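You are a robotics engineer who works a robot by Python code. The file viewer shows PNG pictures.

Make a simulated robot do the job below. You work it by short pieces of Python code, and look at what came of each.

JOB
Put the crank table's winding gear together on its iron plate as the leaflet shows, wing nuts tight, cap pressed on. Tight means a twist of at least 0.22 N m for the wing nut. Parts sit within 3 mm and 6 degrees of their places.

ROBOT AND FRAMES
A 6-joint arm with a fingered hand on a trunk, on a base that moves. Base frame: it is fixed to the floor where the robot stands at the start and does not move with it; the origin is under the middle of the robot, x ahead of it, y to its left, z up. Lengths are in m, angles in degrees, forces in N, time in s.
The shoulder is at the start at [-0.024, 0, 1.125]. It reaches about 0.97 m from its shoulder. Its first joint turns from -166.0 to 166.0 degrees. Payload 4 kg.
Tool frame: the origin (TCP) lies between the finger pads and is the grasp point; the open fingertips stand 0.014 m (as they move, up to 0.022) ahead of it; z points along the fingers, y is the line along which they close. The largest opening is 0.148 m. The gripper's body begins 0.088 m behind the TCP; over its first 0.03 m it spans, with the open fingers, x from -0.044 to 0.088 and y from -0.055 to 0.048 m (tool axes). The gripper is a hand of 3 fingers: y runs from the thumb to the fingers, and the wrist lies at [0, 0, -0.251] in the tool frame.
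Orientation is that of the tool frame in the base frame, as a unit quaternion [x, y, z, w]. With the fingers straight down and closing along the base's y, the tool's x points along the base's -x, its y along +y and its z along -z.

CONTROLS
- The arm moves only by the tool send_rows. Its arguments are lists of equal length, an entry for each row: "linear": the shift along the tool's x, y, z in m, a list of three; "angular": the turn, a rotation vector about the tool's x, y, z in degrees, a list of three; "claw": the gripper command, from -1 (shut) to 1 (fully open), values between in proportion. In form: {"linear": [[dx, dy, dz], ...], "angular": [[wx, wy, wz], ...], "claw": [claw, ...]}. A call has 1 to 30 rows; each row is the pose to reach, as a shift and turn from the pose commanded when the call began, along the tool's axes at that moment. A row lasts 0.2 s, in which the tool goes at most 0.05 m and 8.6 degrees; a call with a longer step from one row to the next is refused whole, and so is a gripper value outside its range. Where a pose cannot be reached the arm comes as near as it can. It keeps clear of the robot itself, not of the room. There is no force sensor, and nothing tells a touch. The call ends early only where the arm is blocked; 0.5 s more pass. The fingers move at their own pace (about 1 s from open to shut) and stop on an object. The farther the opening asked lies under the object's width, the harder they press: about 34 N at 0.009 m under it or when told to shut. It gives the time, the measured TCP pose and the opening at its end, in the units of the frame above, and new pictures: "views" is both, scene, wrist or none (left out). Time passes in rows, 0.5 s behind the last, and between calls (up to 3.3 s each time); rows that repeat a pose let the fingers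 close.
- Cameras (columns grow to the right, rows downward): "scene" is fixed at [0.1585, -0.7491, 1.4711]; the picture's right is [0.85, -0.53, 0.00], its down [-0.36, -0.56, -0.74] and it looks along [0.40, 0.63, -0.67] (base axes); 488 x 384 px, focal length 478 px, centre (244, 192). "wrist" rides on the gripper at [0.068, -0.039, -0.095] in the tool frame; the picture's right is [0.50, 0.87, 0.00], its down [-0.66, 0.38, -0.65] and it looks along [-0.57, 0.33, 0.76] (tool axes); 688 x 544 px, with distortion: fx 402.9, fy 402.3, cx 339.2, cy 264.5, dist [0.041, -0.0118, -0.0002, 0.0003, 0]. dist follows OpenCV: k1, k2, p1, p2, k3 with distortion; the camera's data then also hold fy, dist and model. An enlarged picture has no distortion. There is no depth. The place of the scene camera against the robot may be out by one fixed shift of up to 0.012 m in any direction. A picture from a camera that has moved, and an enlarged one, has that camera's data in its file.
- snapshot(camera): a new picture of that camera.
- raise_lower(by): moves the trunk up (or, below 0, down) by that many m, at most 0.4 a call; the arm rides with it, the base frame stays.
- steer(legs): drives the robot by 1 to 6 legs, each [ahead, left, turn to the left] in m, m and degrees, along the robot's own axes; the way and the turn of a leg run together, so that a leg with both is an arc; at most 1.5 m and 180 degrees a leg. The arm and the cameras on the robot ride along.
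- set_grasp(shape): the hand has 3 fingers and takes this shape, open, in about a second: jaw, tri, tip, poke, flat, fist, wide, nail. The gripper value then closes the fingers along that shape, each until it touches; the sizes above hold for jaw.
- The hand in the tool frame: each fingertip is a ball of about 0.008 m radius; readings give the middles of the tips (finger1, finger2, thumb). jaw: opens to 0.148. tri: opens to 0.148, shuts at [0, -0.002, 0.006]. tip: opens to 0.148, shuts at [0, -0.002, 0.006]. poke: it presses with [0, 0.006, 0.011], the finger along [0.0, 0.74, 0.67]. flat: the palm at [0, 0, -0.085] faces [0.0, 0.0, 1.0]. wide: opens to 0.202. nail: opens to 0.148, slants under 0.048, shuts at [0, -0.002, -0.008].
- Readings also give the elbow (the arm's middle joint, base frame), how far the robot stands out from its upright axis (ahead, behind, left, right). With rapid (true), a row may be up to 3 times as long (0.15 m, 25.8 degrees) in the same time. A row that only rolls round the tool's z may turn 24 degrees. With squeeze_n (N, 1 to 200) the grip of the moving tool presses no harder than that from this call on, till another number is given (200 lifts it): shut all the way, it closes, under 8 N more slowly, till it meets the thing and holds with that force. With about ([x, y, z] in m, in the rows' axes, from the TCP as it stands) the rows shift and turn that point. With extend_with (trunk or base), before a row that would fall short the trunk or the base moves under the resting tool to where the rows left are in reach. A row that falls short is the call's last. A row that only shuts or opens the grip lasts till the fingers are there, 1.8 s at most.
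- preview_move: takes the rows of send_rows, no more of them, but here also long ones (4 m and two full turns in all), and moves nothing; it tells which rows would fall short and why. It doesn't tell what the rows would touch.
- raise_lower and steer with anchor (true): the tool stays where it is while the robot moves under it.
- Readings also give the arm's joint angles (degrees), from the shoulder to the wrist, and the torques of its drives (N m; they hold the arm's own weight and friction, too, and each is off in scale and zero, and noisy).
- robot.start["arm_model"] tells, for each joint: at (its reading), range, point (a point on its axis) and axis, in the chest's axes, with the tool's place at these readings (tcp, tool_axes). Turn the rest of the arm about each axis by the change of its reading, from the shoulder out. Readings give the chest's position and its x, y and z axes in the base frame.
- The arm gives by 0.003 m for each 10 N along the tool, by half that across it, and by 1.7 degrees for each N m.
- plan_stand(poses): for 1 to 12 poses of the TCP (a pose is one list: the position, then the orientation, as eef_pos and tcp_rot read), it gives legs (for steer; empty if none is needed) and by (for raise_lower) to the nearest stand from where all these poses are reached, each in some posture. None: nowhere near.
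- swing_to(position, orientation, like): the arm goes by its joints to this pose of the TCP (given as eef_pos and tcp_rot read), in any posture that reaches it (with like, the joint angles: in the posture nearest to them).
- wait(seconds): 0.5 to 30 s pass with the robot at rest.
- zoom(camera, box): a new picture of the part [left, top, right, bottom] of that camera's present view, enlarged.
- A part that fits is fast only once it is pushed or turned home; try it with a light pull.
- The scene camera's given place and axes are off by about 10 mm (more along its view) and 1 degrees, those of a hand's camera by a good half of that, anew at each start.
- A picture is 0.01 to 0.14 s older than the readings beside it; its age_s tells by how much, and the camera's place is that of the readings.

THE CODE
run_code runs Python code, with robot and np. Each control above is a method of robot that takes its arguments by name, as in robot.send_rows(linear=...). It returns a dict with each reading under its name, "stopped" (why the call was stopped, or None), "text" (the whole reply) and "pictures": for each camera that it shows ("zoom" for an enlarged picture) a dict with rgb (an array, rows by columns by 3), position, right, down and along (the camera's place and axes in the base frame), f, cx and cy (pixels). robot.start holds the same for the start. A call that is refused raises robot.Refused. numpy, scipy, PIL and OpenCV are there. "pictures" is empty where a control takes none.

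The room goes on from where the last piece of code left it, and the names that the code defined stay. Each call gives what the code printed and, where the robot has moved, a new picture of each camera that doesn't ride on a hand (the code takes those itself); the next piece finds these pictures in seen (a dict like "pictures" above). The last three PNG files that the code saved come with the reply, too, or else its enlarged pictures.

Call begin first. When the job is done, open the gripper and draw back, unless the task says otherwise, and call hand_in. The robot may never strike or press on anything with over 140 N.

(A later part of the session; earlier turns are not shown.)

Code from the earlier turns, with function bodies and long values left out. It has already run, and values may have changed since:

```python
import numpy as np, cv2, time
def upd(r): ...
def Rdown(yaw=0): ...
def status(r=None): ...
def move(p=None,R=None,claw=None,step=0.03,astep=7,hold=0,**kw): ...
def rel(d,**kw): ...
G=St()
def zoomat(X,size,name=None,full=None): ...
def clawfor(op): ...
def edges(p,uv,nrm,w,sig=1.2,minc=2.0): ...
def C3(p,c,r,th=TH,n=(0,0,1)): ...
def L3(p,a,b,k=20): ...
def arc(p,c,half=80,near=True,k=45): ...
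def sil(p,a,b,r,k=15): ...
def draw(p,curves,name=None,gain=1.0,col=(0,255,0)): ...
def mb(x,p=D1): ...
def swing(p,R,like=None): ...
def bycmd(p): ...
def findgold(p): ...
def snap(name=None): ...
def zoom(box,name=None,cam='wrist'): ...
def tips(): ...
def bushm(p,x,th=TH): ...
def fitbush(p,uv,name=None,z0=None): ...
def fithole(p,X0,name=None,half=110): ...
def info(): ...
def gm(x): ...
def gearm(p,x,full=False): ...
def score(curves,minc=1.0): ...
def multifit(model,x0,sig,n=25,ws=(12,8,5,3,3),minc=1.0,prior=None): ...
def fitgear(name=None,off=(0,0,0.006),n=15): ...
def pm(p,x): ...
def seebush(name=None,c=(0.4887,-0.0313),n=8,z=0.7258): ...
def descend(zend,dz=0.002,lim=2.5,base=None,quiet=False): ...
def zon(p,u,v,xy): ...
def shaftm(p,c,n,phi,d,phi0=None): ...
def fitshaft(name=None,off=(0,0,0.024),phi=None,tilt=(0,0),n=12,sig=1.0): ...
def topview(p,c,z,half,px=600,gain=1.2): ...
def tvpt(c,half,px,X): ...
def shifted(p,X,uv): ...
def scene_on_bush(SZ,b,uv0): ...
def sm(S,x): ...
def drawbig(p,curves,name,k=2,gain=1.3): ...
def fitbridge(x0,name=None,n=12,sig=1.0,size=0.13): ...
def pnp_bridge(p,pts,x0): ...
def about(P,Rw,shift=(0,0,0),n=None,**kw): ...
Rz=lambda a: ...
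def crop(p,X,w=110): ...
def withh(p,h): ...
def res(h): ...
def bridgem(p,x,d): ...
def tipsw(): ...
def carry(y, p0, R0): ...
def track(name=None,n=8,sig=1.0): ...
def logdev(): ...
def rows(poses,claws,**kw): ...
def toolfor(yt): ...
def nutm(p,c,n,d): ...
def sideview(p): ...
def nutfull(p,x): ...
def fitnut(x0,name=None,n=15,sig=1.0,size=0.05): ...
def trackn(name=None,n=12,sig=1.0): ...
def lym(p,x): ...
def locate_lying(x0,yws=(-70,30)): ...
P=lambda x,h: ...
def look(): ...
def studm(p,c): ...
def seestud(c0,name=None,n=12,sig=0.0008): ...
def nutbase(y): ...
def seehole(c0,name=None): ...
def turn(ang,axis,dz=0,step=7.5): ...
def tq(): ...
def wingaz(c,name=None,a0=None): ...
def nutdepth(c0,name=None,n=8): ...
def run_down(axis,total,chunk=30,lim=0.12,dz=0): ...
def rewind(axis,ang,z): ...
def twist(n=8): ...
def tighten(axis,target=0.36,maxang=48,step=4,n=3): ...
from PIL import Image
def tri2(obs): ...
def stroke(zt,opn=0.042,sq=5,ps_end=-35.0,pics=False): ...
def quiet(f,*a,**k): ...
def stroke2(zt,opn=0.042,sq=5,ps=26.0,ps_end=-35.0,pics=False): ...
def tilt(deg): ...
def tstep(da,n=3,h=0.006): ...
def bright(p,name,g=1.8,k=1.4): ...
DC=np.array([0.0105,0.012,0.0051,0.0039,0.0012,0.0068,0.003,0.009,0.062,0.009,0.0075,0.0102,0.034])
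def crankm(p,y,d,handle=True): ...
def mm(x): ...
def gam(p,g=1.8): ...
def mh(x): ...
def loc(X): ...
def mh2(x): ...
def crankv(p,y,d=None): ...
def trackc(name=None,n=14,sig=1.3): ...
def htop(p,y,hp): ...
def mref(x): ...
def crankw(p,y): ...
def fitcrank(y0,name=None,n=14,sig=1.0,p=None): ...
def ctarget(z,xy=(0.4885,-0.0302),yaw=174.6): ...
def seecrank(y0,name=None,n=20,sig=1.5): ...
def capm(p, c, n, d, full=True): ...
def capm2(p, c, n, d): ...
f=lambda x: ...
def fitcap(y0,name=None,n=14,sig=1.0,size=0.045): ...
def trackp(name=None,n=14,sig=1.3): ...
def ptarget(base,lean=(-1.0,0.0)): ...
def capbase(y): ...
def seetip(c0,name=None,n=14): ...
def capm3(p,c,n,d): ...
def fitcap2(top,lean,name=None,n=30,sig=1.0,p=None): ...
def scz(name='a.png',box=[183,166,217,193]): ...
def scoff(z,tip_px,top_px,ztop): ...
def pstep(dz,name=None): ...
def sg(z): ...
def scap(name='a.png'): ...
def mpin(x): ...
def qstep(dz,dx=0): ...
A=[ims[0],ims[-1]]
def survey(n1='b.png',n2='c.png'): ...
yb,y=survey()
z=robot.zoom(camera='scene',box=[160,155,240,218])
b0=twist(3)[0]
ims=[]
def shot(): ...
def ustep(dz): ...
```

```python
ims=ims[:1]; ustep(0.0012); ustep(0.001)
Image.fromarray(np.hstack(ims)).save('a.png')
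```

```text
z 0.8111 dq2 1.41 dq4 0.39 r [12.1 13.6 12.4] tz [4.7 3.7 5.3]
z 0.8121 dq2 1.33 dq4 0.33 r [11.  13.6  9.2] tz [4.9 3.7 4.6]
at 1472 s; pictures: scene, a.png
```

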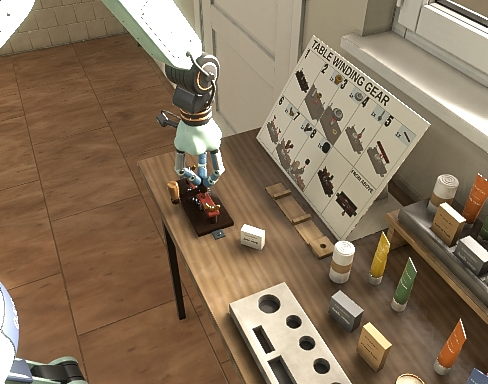

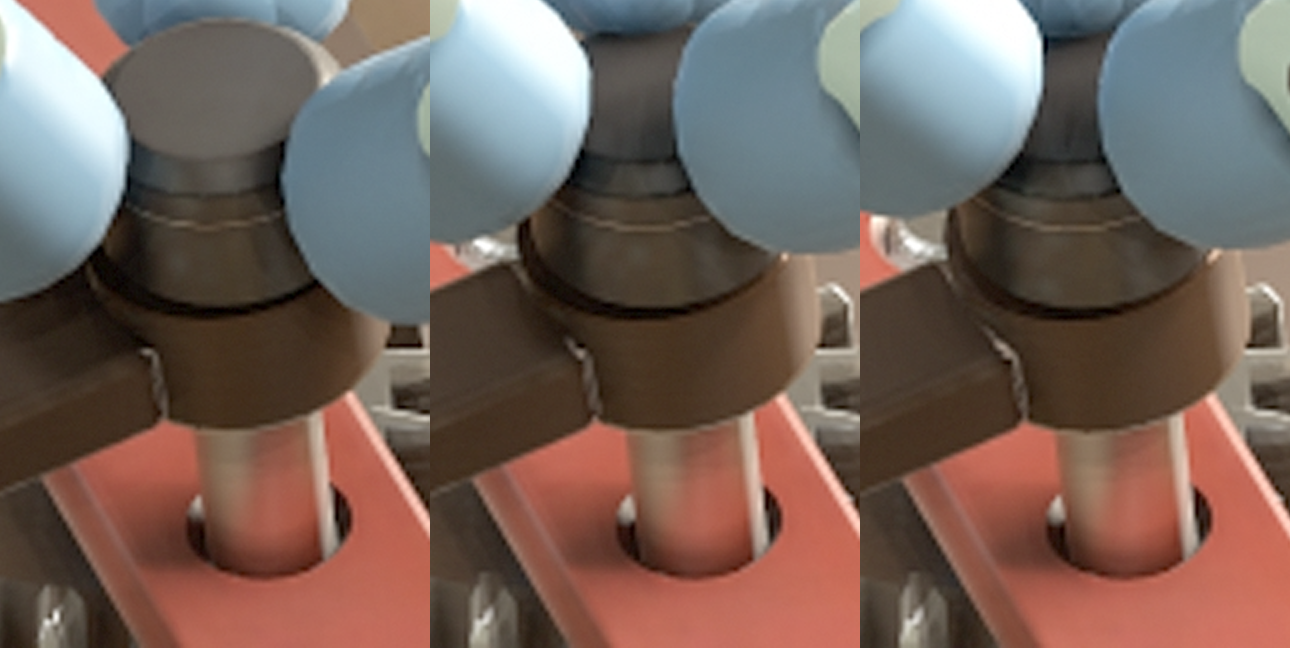

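```python
move(claw=clawfor(0.036),hold=4); move([G.cp[0],G.cp[1],0.87],step=0.012)
move([0.4247,0.0,0.87],Rdown(-123),claw=clawfor(0.09),squeeze_n=200,hold=5)
def seec(y0,name=None):
    pb=gam(zoomat(np.array([0.452,-0.026,0.797]),0.115)); 
    f=lambda y:[crankm(pb,y,DC)[i] for i in (2,11,12,13)]+crankw(pb,y)[-3:]
    yb=multifit(f,y0,np.array([5e-4,5e-4,5e-4,0.01,0.01,0.01])*1.5,n=25,ws=(12,8,5,3,3),minc=0.6); print('crank',yb[:3]*1000,np.degrees(yb[3:]))
    if name: draw(pb,f(yb),name)
    return yb
yb=seec(yb,'b.png')
move([0.4247,0.0,0.83],step=0.01); snap('c.png'); move([0.4247,0.0,0.798],step=0.006,hold=1); info(); tipsw(); snap('a.png')
```

```text
score 144 of 228
crank [484.7646 -28.6259 792.0656] [176.4663   5.3056   0.3132]
cmd z 0.7980 dev [-0.4  0.5 -0.4] dyaw 0.13 tq [0.22, -22.59, -0.02, -2.8, 0.03, -0.06, -0.07] tip r [53.6 53.7 52.5] z [6.3 6.7 6.2]
open 0.09 [[46.1, 27.4, 6.3], [-46.1, 27.5, 6.7], [0.4, -52.5, 6.2]] gap 79.9 z [791.7 791.3 791.8]
at 1480 s; pictures: scene, b.png, c.png, a.png
```

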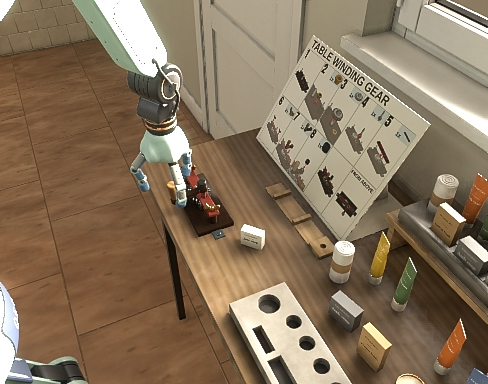

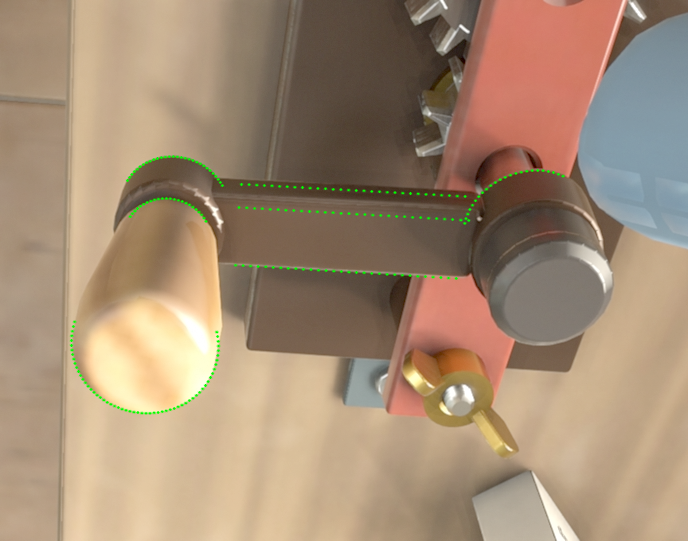

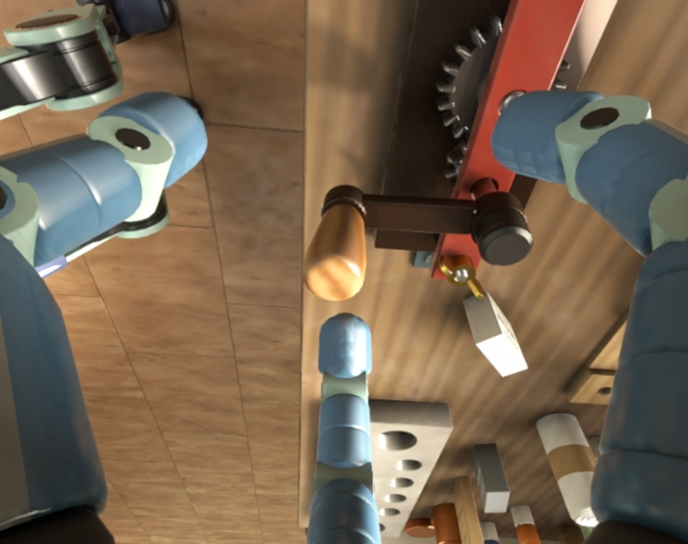

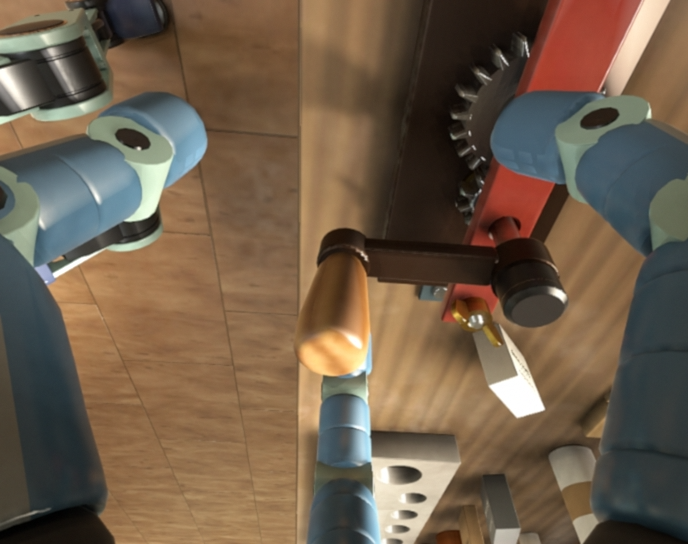

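```python
yb=seec(yb); a_start=np.degrees(yb[3])
for yy in (0.008,0.010,0.0115,0.013,0.0145,0.016):
    move([0.4245,yy,0.798],step=0.0015,hold=1); print(yy,end=' '); yb=seec(yb,'b.png')
    if np.degrees(yb[3])<173.8: break
move([0.4245,0.0,0.798],step=0.003,hold=1); yb=seec(yb,'c.png'); info()
```

```text
score 114 of 228
crank [485.4025 -22.9711 794.6614] [178.4774   4.7063   6.6739]
0.008   score 126 of 228
crank [484.9989 -27.9101 790.4897] [177.6167   5.0248   0.7374]
0.01   score 128 of 228
crank [484.8262 -28.1897 790.3355] [177.3618   5.2096   0.4027]
0.0115   score 124 of 228
crank [484.9579 -27.7346 790.1315] [176.7936   5.025    0.4683]
0.013   score 123 of 228
crank [484.9894 -27.9875 790.3648] [175.4458   4.9094   0.8808]
0.0145   score 125 of 228
crank [484.9369 -27.2084 790.359 ] [174.8366   4.9254   0.8441]
0.016   score 130 of 228
crank [485.2385 -26.5813 791.4856] [173.1952   5.3007   1.615 ]
  score 126 of 228
crank [485.0942 -27.8638 792.5056] [174.6546   5.2279   2.6203]
cmd z 0.7980 dev [-0.8  0.5 -0.2] dyaw 0.13 tq [0.36, -22.42, -0.06, -3.18, 0.01, -0.05, -0.06] tip r [53.6 53.6 53.1] z [6.3 5.7 6.3]
at 1486 s; pictures: scene, b.png, c.png
```

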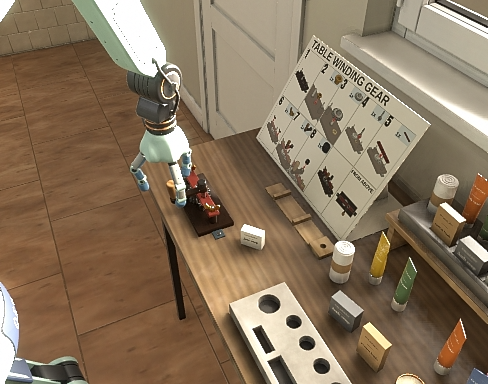

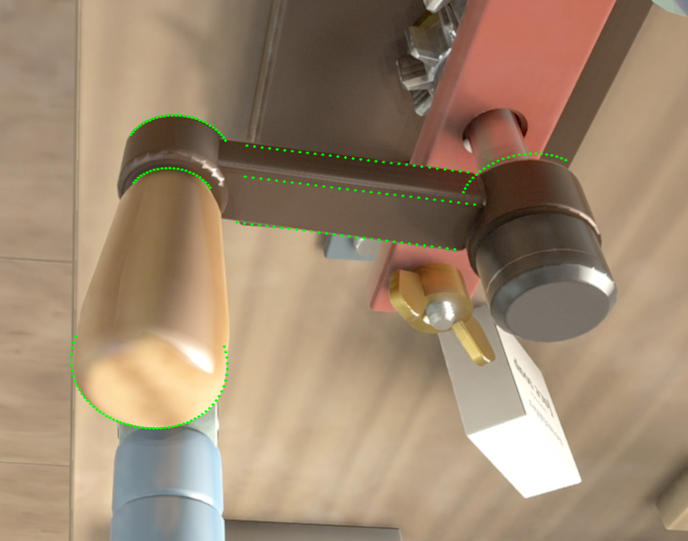

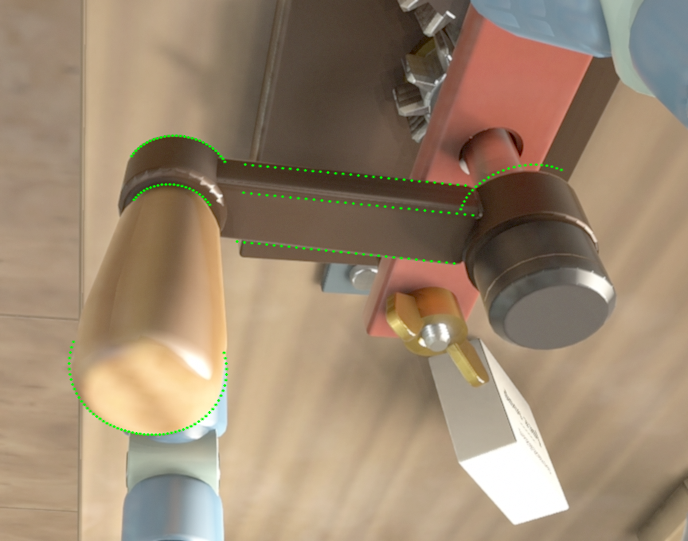

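```python
move([0.4245,-0.002,0.87],step=0.01)
move([0.4860,-0.0298,0.865],Rdown(-94)); move(claw=-1,squeeze_n=25,hold=6)
move([0.4860,-0.0298,0.8225],step=0.008,hold=1); b0=twist(3)[0]; ims=[]; qstep(0)
move([0.4860,-0.0298,0.8135],step=0.0015,hold=1); qstep(0)
move([0.4872,-0.0298,0.8075],step=0.001,hold=2); qstep(0)
move([G.cp[0],G.cp[1],0.8145],step=0.001)
move([G.cp[0],G.cp[1],0.8215],step=0.00025); qstep(0)
Image.fromarray(np.hstack(ims)).save('a.png')
yb,y=survey()
```

```text
z 0.8225 dq1 0.16 dq2 -0.04 dq4 -0.04 dev [ 0.8  0.3 -1.3] r [7.  6.7 5.1] tz [5.8 6.6 4.9]
z 0.8135 dq1 0.07 dq2 6.15 dq4 3.35 dev [ 1.7 -1.2  4.5] r [6.7 6.1 5.1] tz [5.2 5.6 4.9]
z 0.8075 dq1 0.20 dq2 13.93 dq4 5.94 dev [1.8 0.6 9.8] r [6.7 5.4 5.1] tz [5.3 5.4 4.9]
z 0.8215 dq1 0.06 dq2 -0.10 dq4 0.06 dev [-0.1 -0.6 -0.2] r [6.7 6.3 5.1] tz [5.3 5.5 4.9]
  score 129 of 228
crank [485.6984 -29.5418 790.6302] [174.2261   5.2814   0.1352]
  score 81 of 159
cap [485.7689 -29.9805 804.7609] lean x,y [-3.04  0.23] rel [ -6.7311 -29.9805 -45.2391]
at 1515 s; pictures: scene, a.png, b.png, c.png
```

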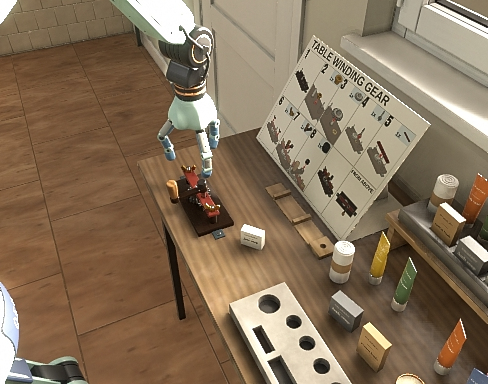

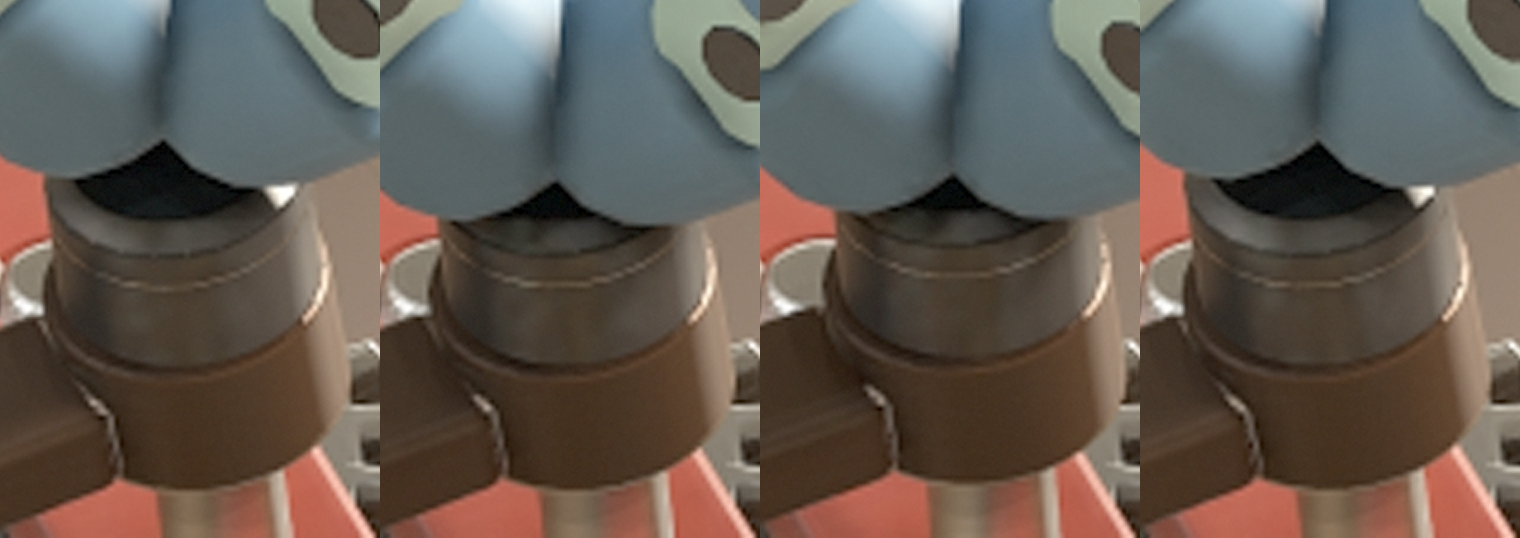

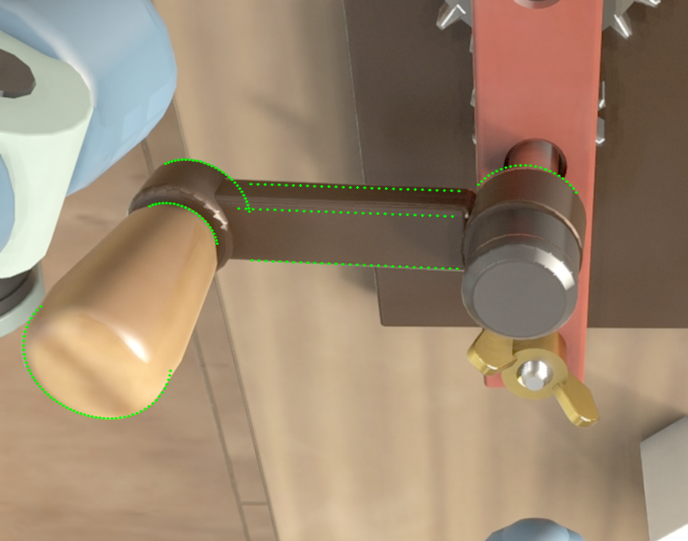

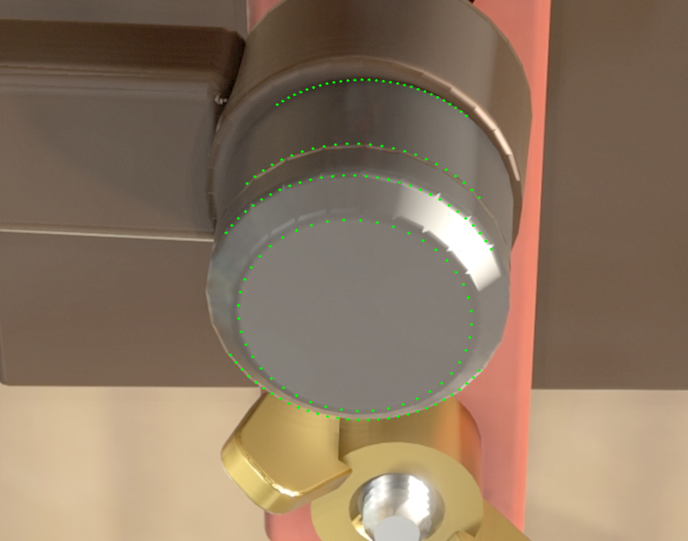

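```python
upd(robot.wait(seconds=30))
pb=gam(zoomat(np.array([0.455,-0.027,0.795]),0.12)); f=lambda y:[crankm(pb,y,DC)[i] for i in (2,11,12,13)]+crankw(pb,y)[-3:]
y2=multifit(f,yb,np.array([5e-4,5e-4,5e-4,0.01,0.01,0.01]),n=25,ws=(12,8,5,3,3),minc=0.6); print('crank',y2[:3]*1000,np.degrees(y2[3:]))
y,p=fitcap(y,None,n=25,sig=1.5)
move([0.502,0.085,0.85],Rdown(-127),hold=1)
a,xx=wingaz([0.4999,0.066,0.7667],'a.png',148); G.dep=0.0032; nutdepth(xx)
move([0.484,-0.075,0.86],Rdown(-37),hold=1)
a,xx=wingaz([0.4823,-0.0772,0.7667],'b.png',137); G.dep=0.0032; nutdepth(xx); snap('c.png')
```

```text
score 131 of 228
crank [485.7478 -29.4749 790.5444] [174.1112   5.1542   0.1894]
  score 80 of 159
cap [485.8328 -29.7432 804.959 ] lean x,y [-2.91  0.12] rel [ -6.6672 -29.7432 -45.041 ]
  score 152 of 180
top [500.216   65.7936 766.778 ] wing az 149.0 score 27
  score 182 of 225
nut top [500.2021  65.7388 766.6316] stud tip over nut top 3.22
  score 138 of 180
top [482.0368 -78.0492 766.2334] wing az 137.0 score 40
  score 181 of 225
nut top [482.0198 -78.0374 766.3186] stud tip over nut top 3.21
at 1549 s; pictures: scene, a.png, b.png, c.png
```

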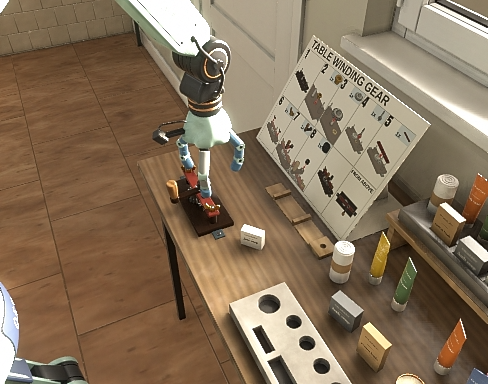

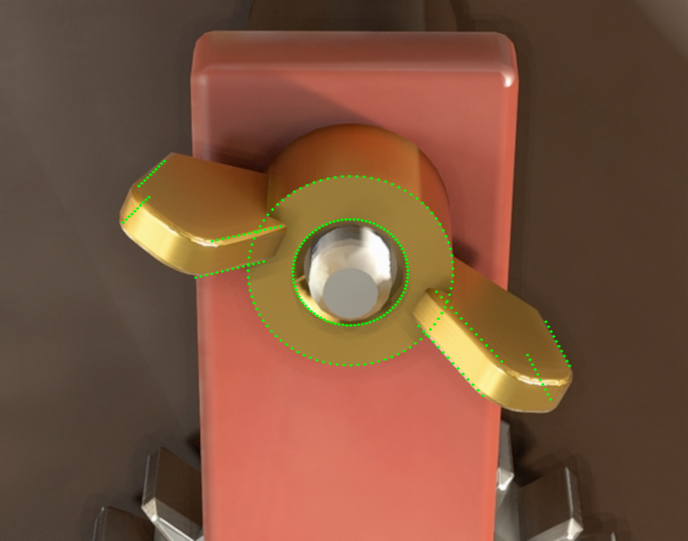

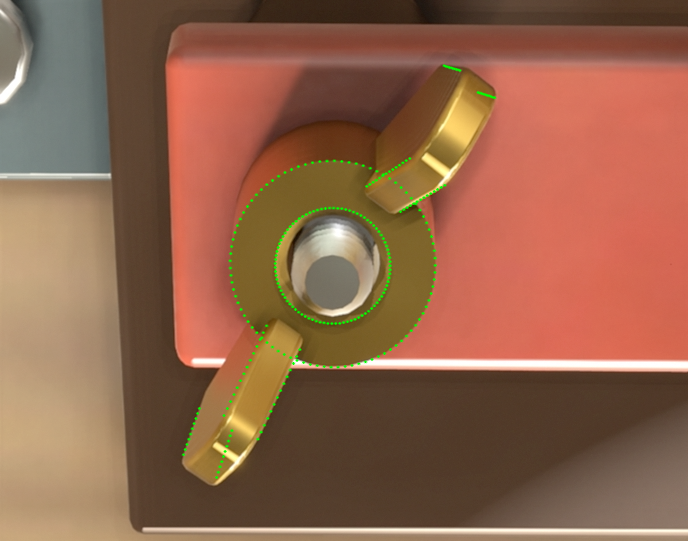

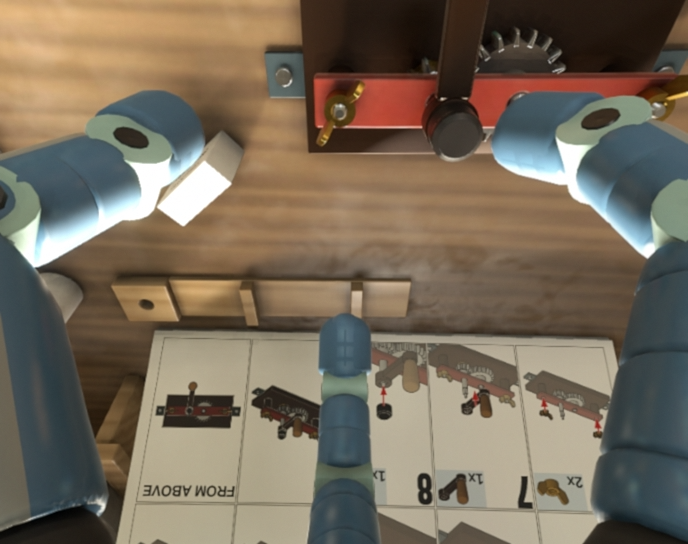

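```python
z=robot.zoom(camera='wrist',box=[135,345,345,511])['pictures']['zoom']; L_=z['rgb'][::-1,::-1]
move([0.47,-0.01,0.90],Rdown(-37),claw=1,hold=3); p=zoomat(np.array([0.482,-0.006,0.75]),0.23); M_=gam(p,1.4)['rgb'][::-1,::-1]
Image.fromarray(np.hstack([L_,M_])).save('a.png')
move([0.45,0.05,0.98]); move([0.36,0.10,1.03],Rdown(-37),hold=2); status()
S=robot.snapshot(camera='scene')['pictures']['scene']['rgb']; S0=robot.start['pictures']['scene']['rgb']
Image.fromarray(np.hstack([S0,S])).resize((1756,691),Image.LANCZOS).save('b.png')
z=robot.zoom(camera='scene',box=[155,160,245,238]); Image.fromarray(z['pictures']['zoom']['rgb']).resize((976,768),Image.LANCZOS).save('c.png')
```

```text
t 1552.8 p [0.3598 0.0981 1.0313] yaw -37.0 z-axis [ 0.003  0.003 -1.   ] open 0.1475 stop None q [-35.2, 13.2, 0.0, 107.4, -5.8, 52.9, -14.6]
at 1553 s; pictures: scene, a.png, b.png, c.png
```

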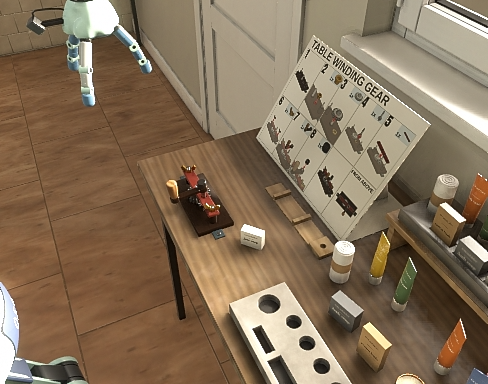

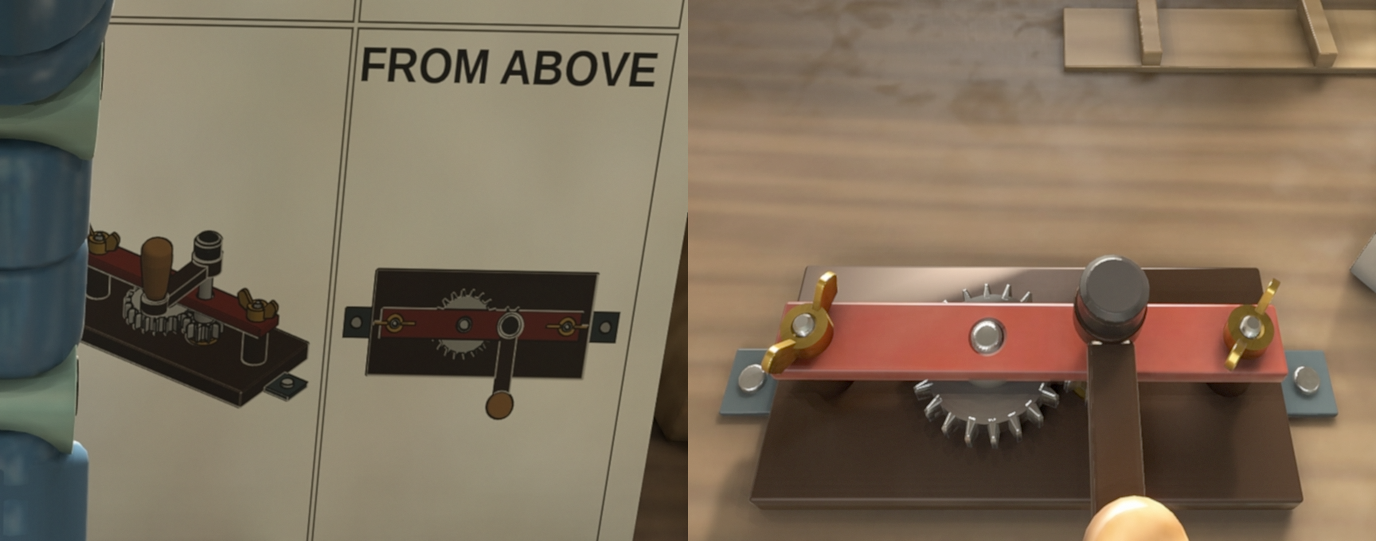

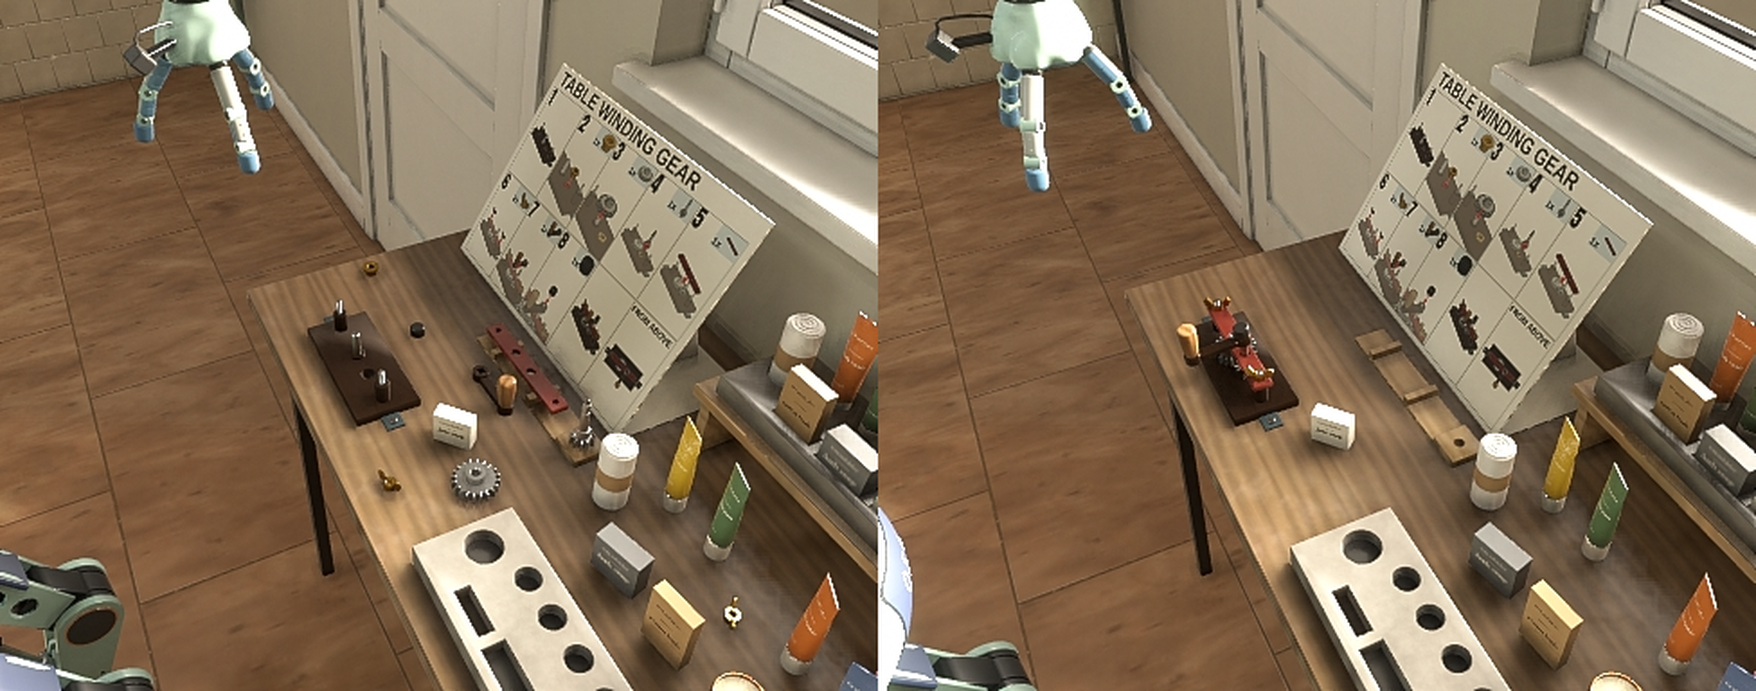

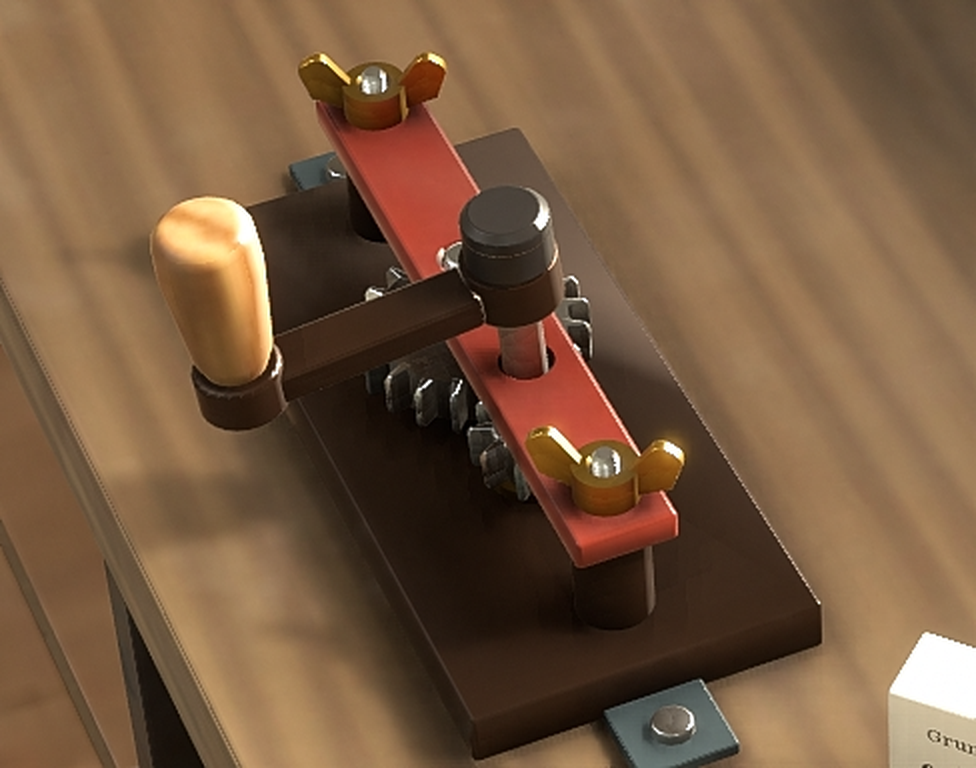

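Request:
hand_in()

```text
Handed in.
```

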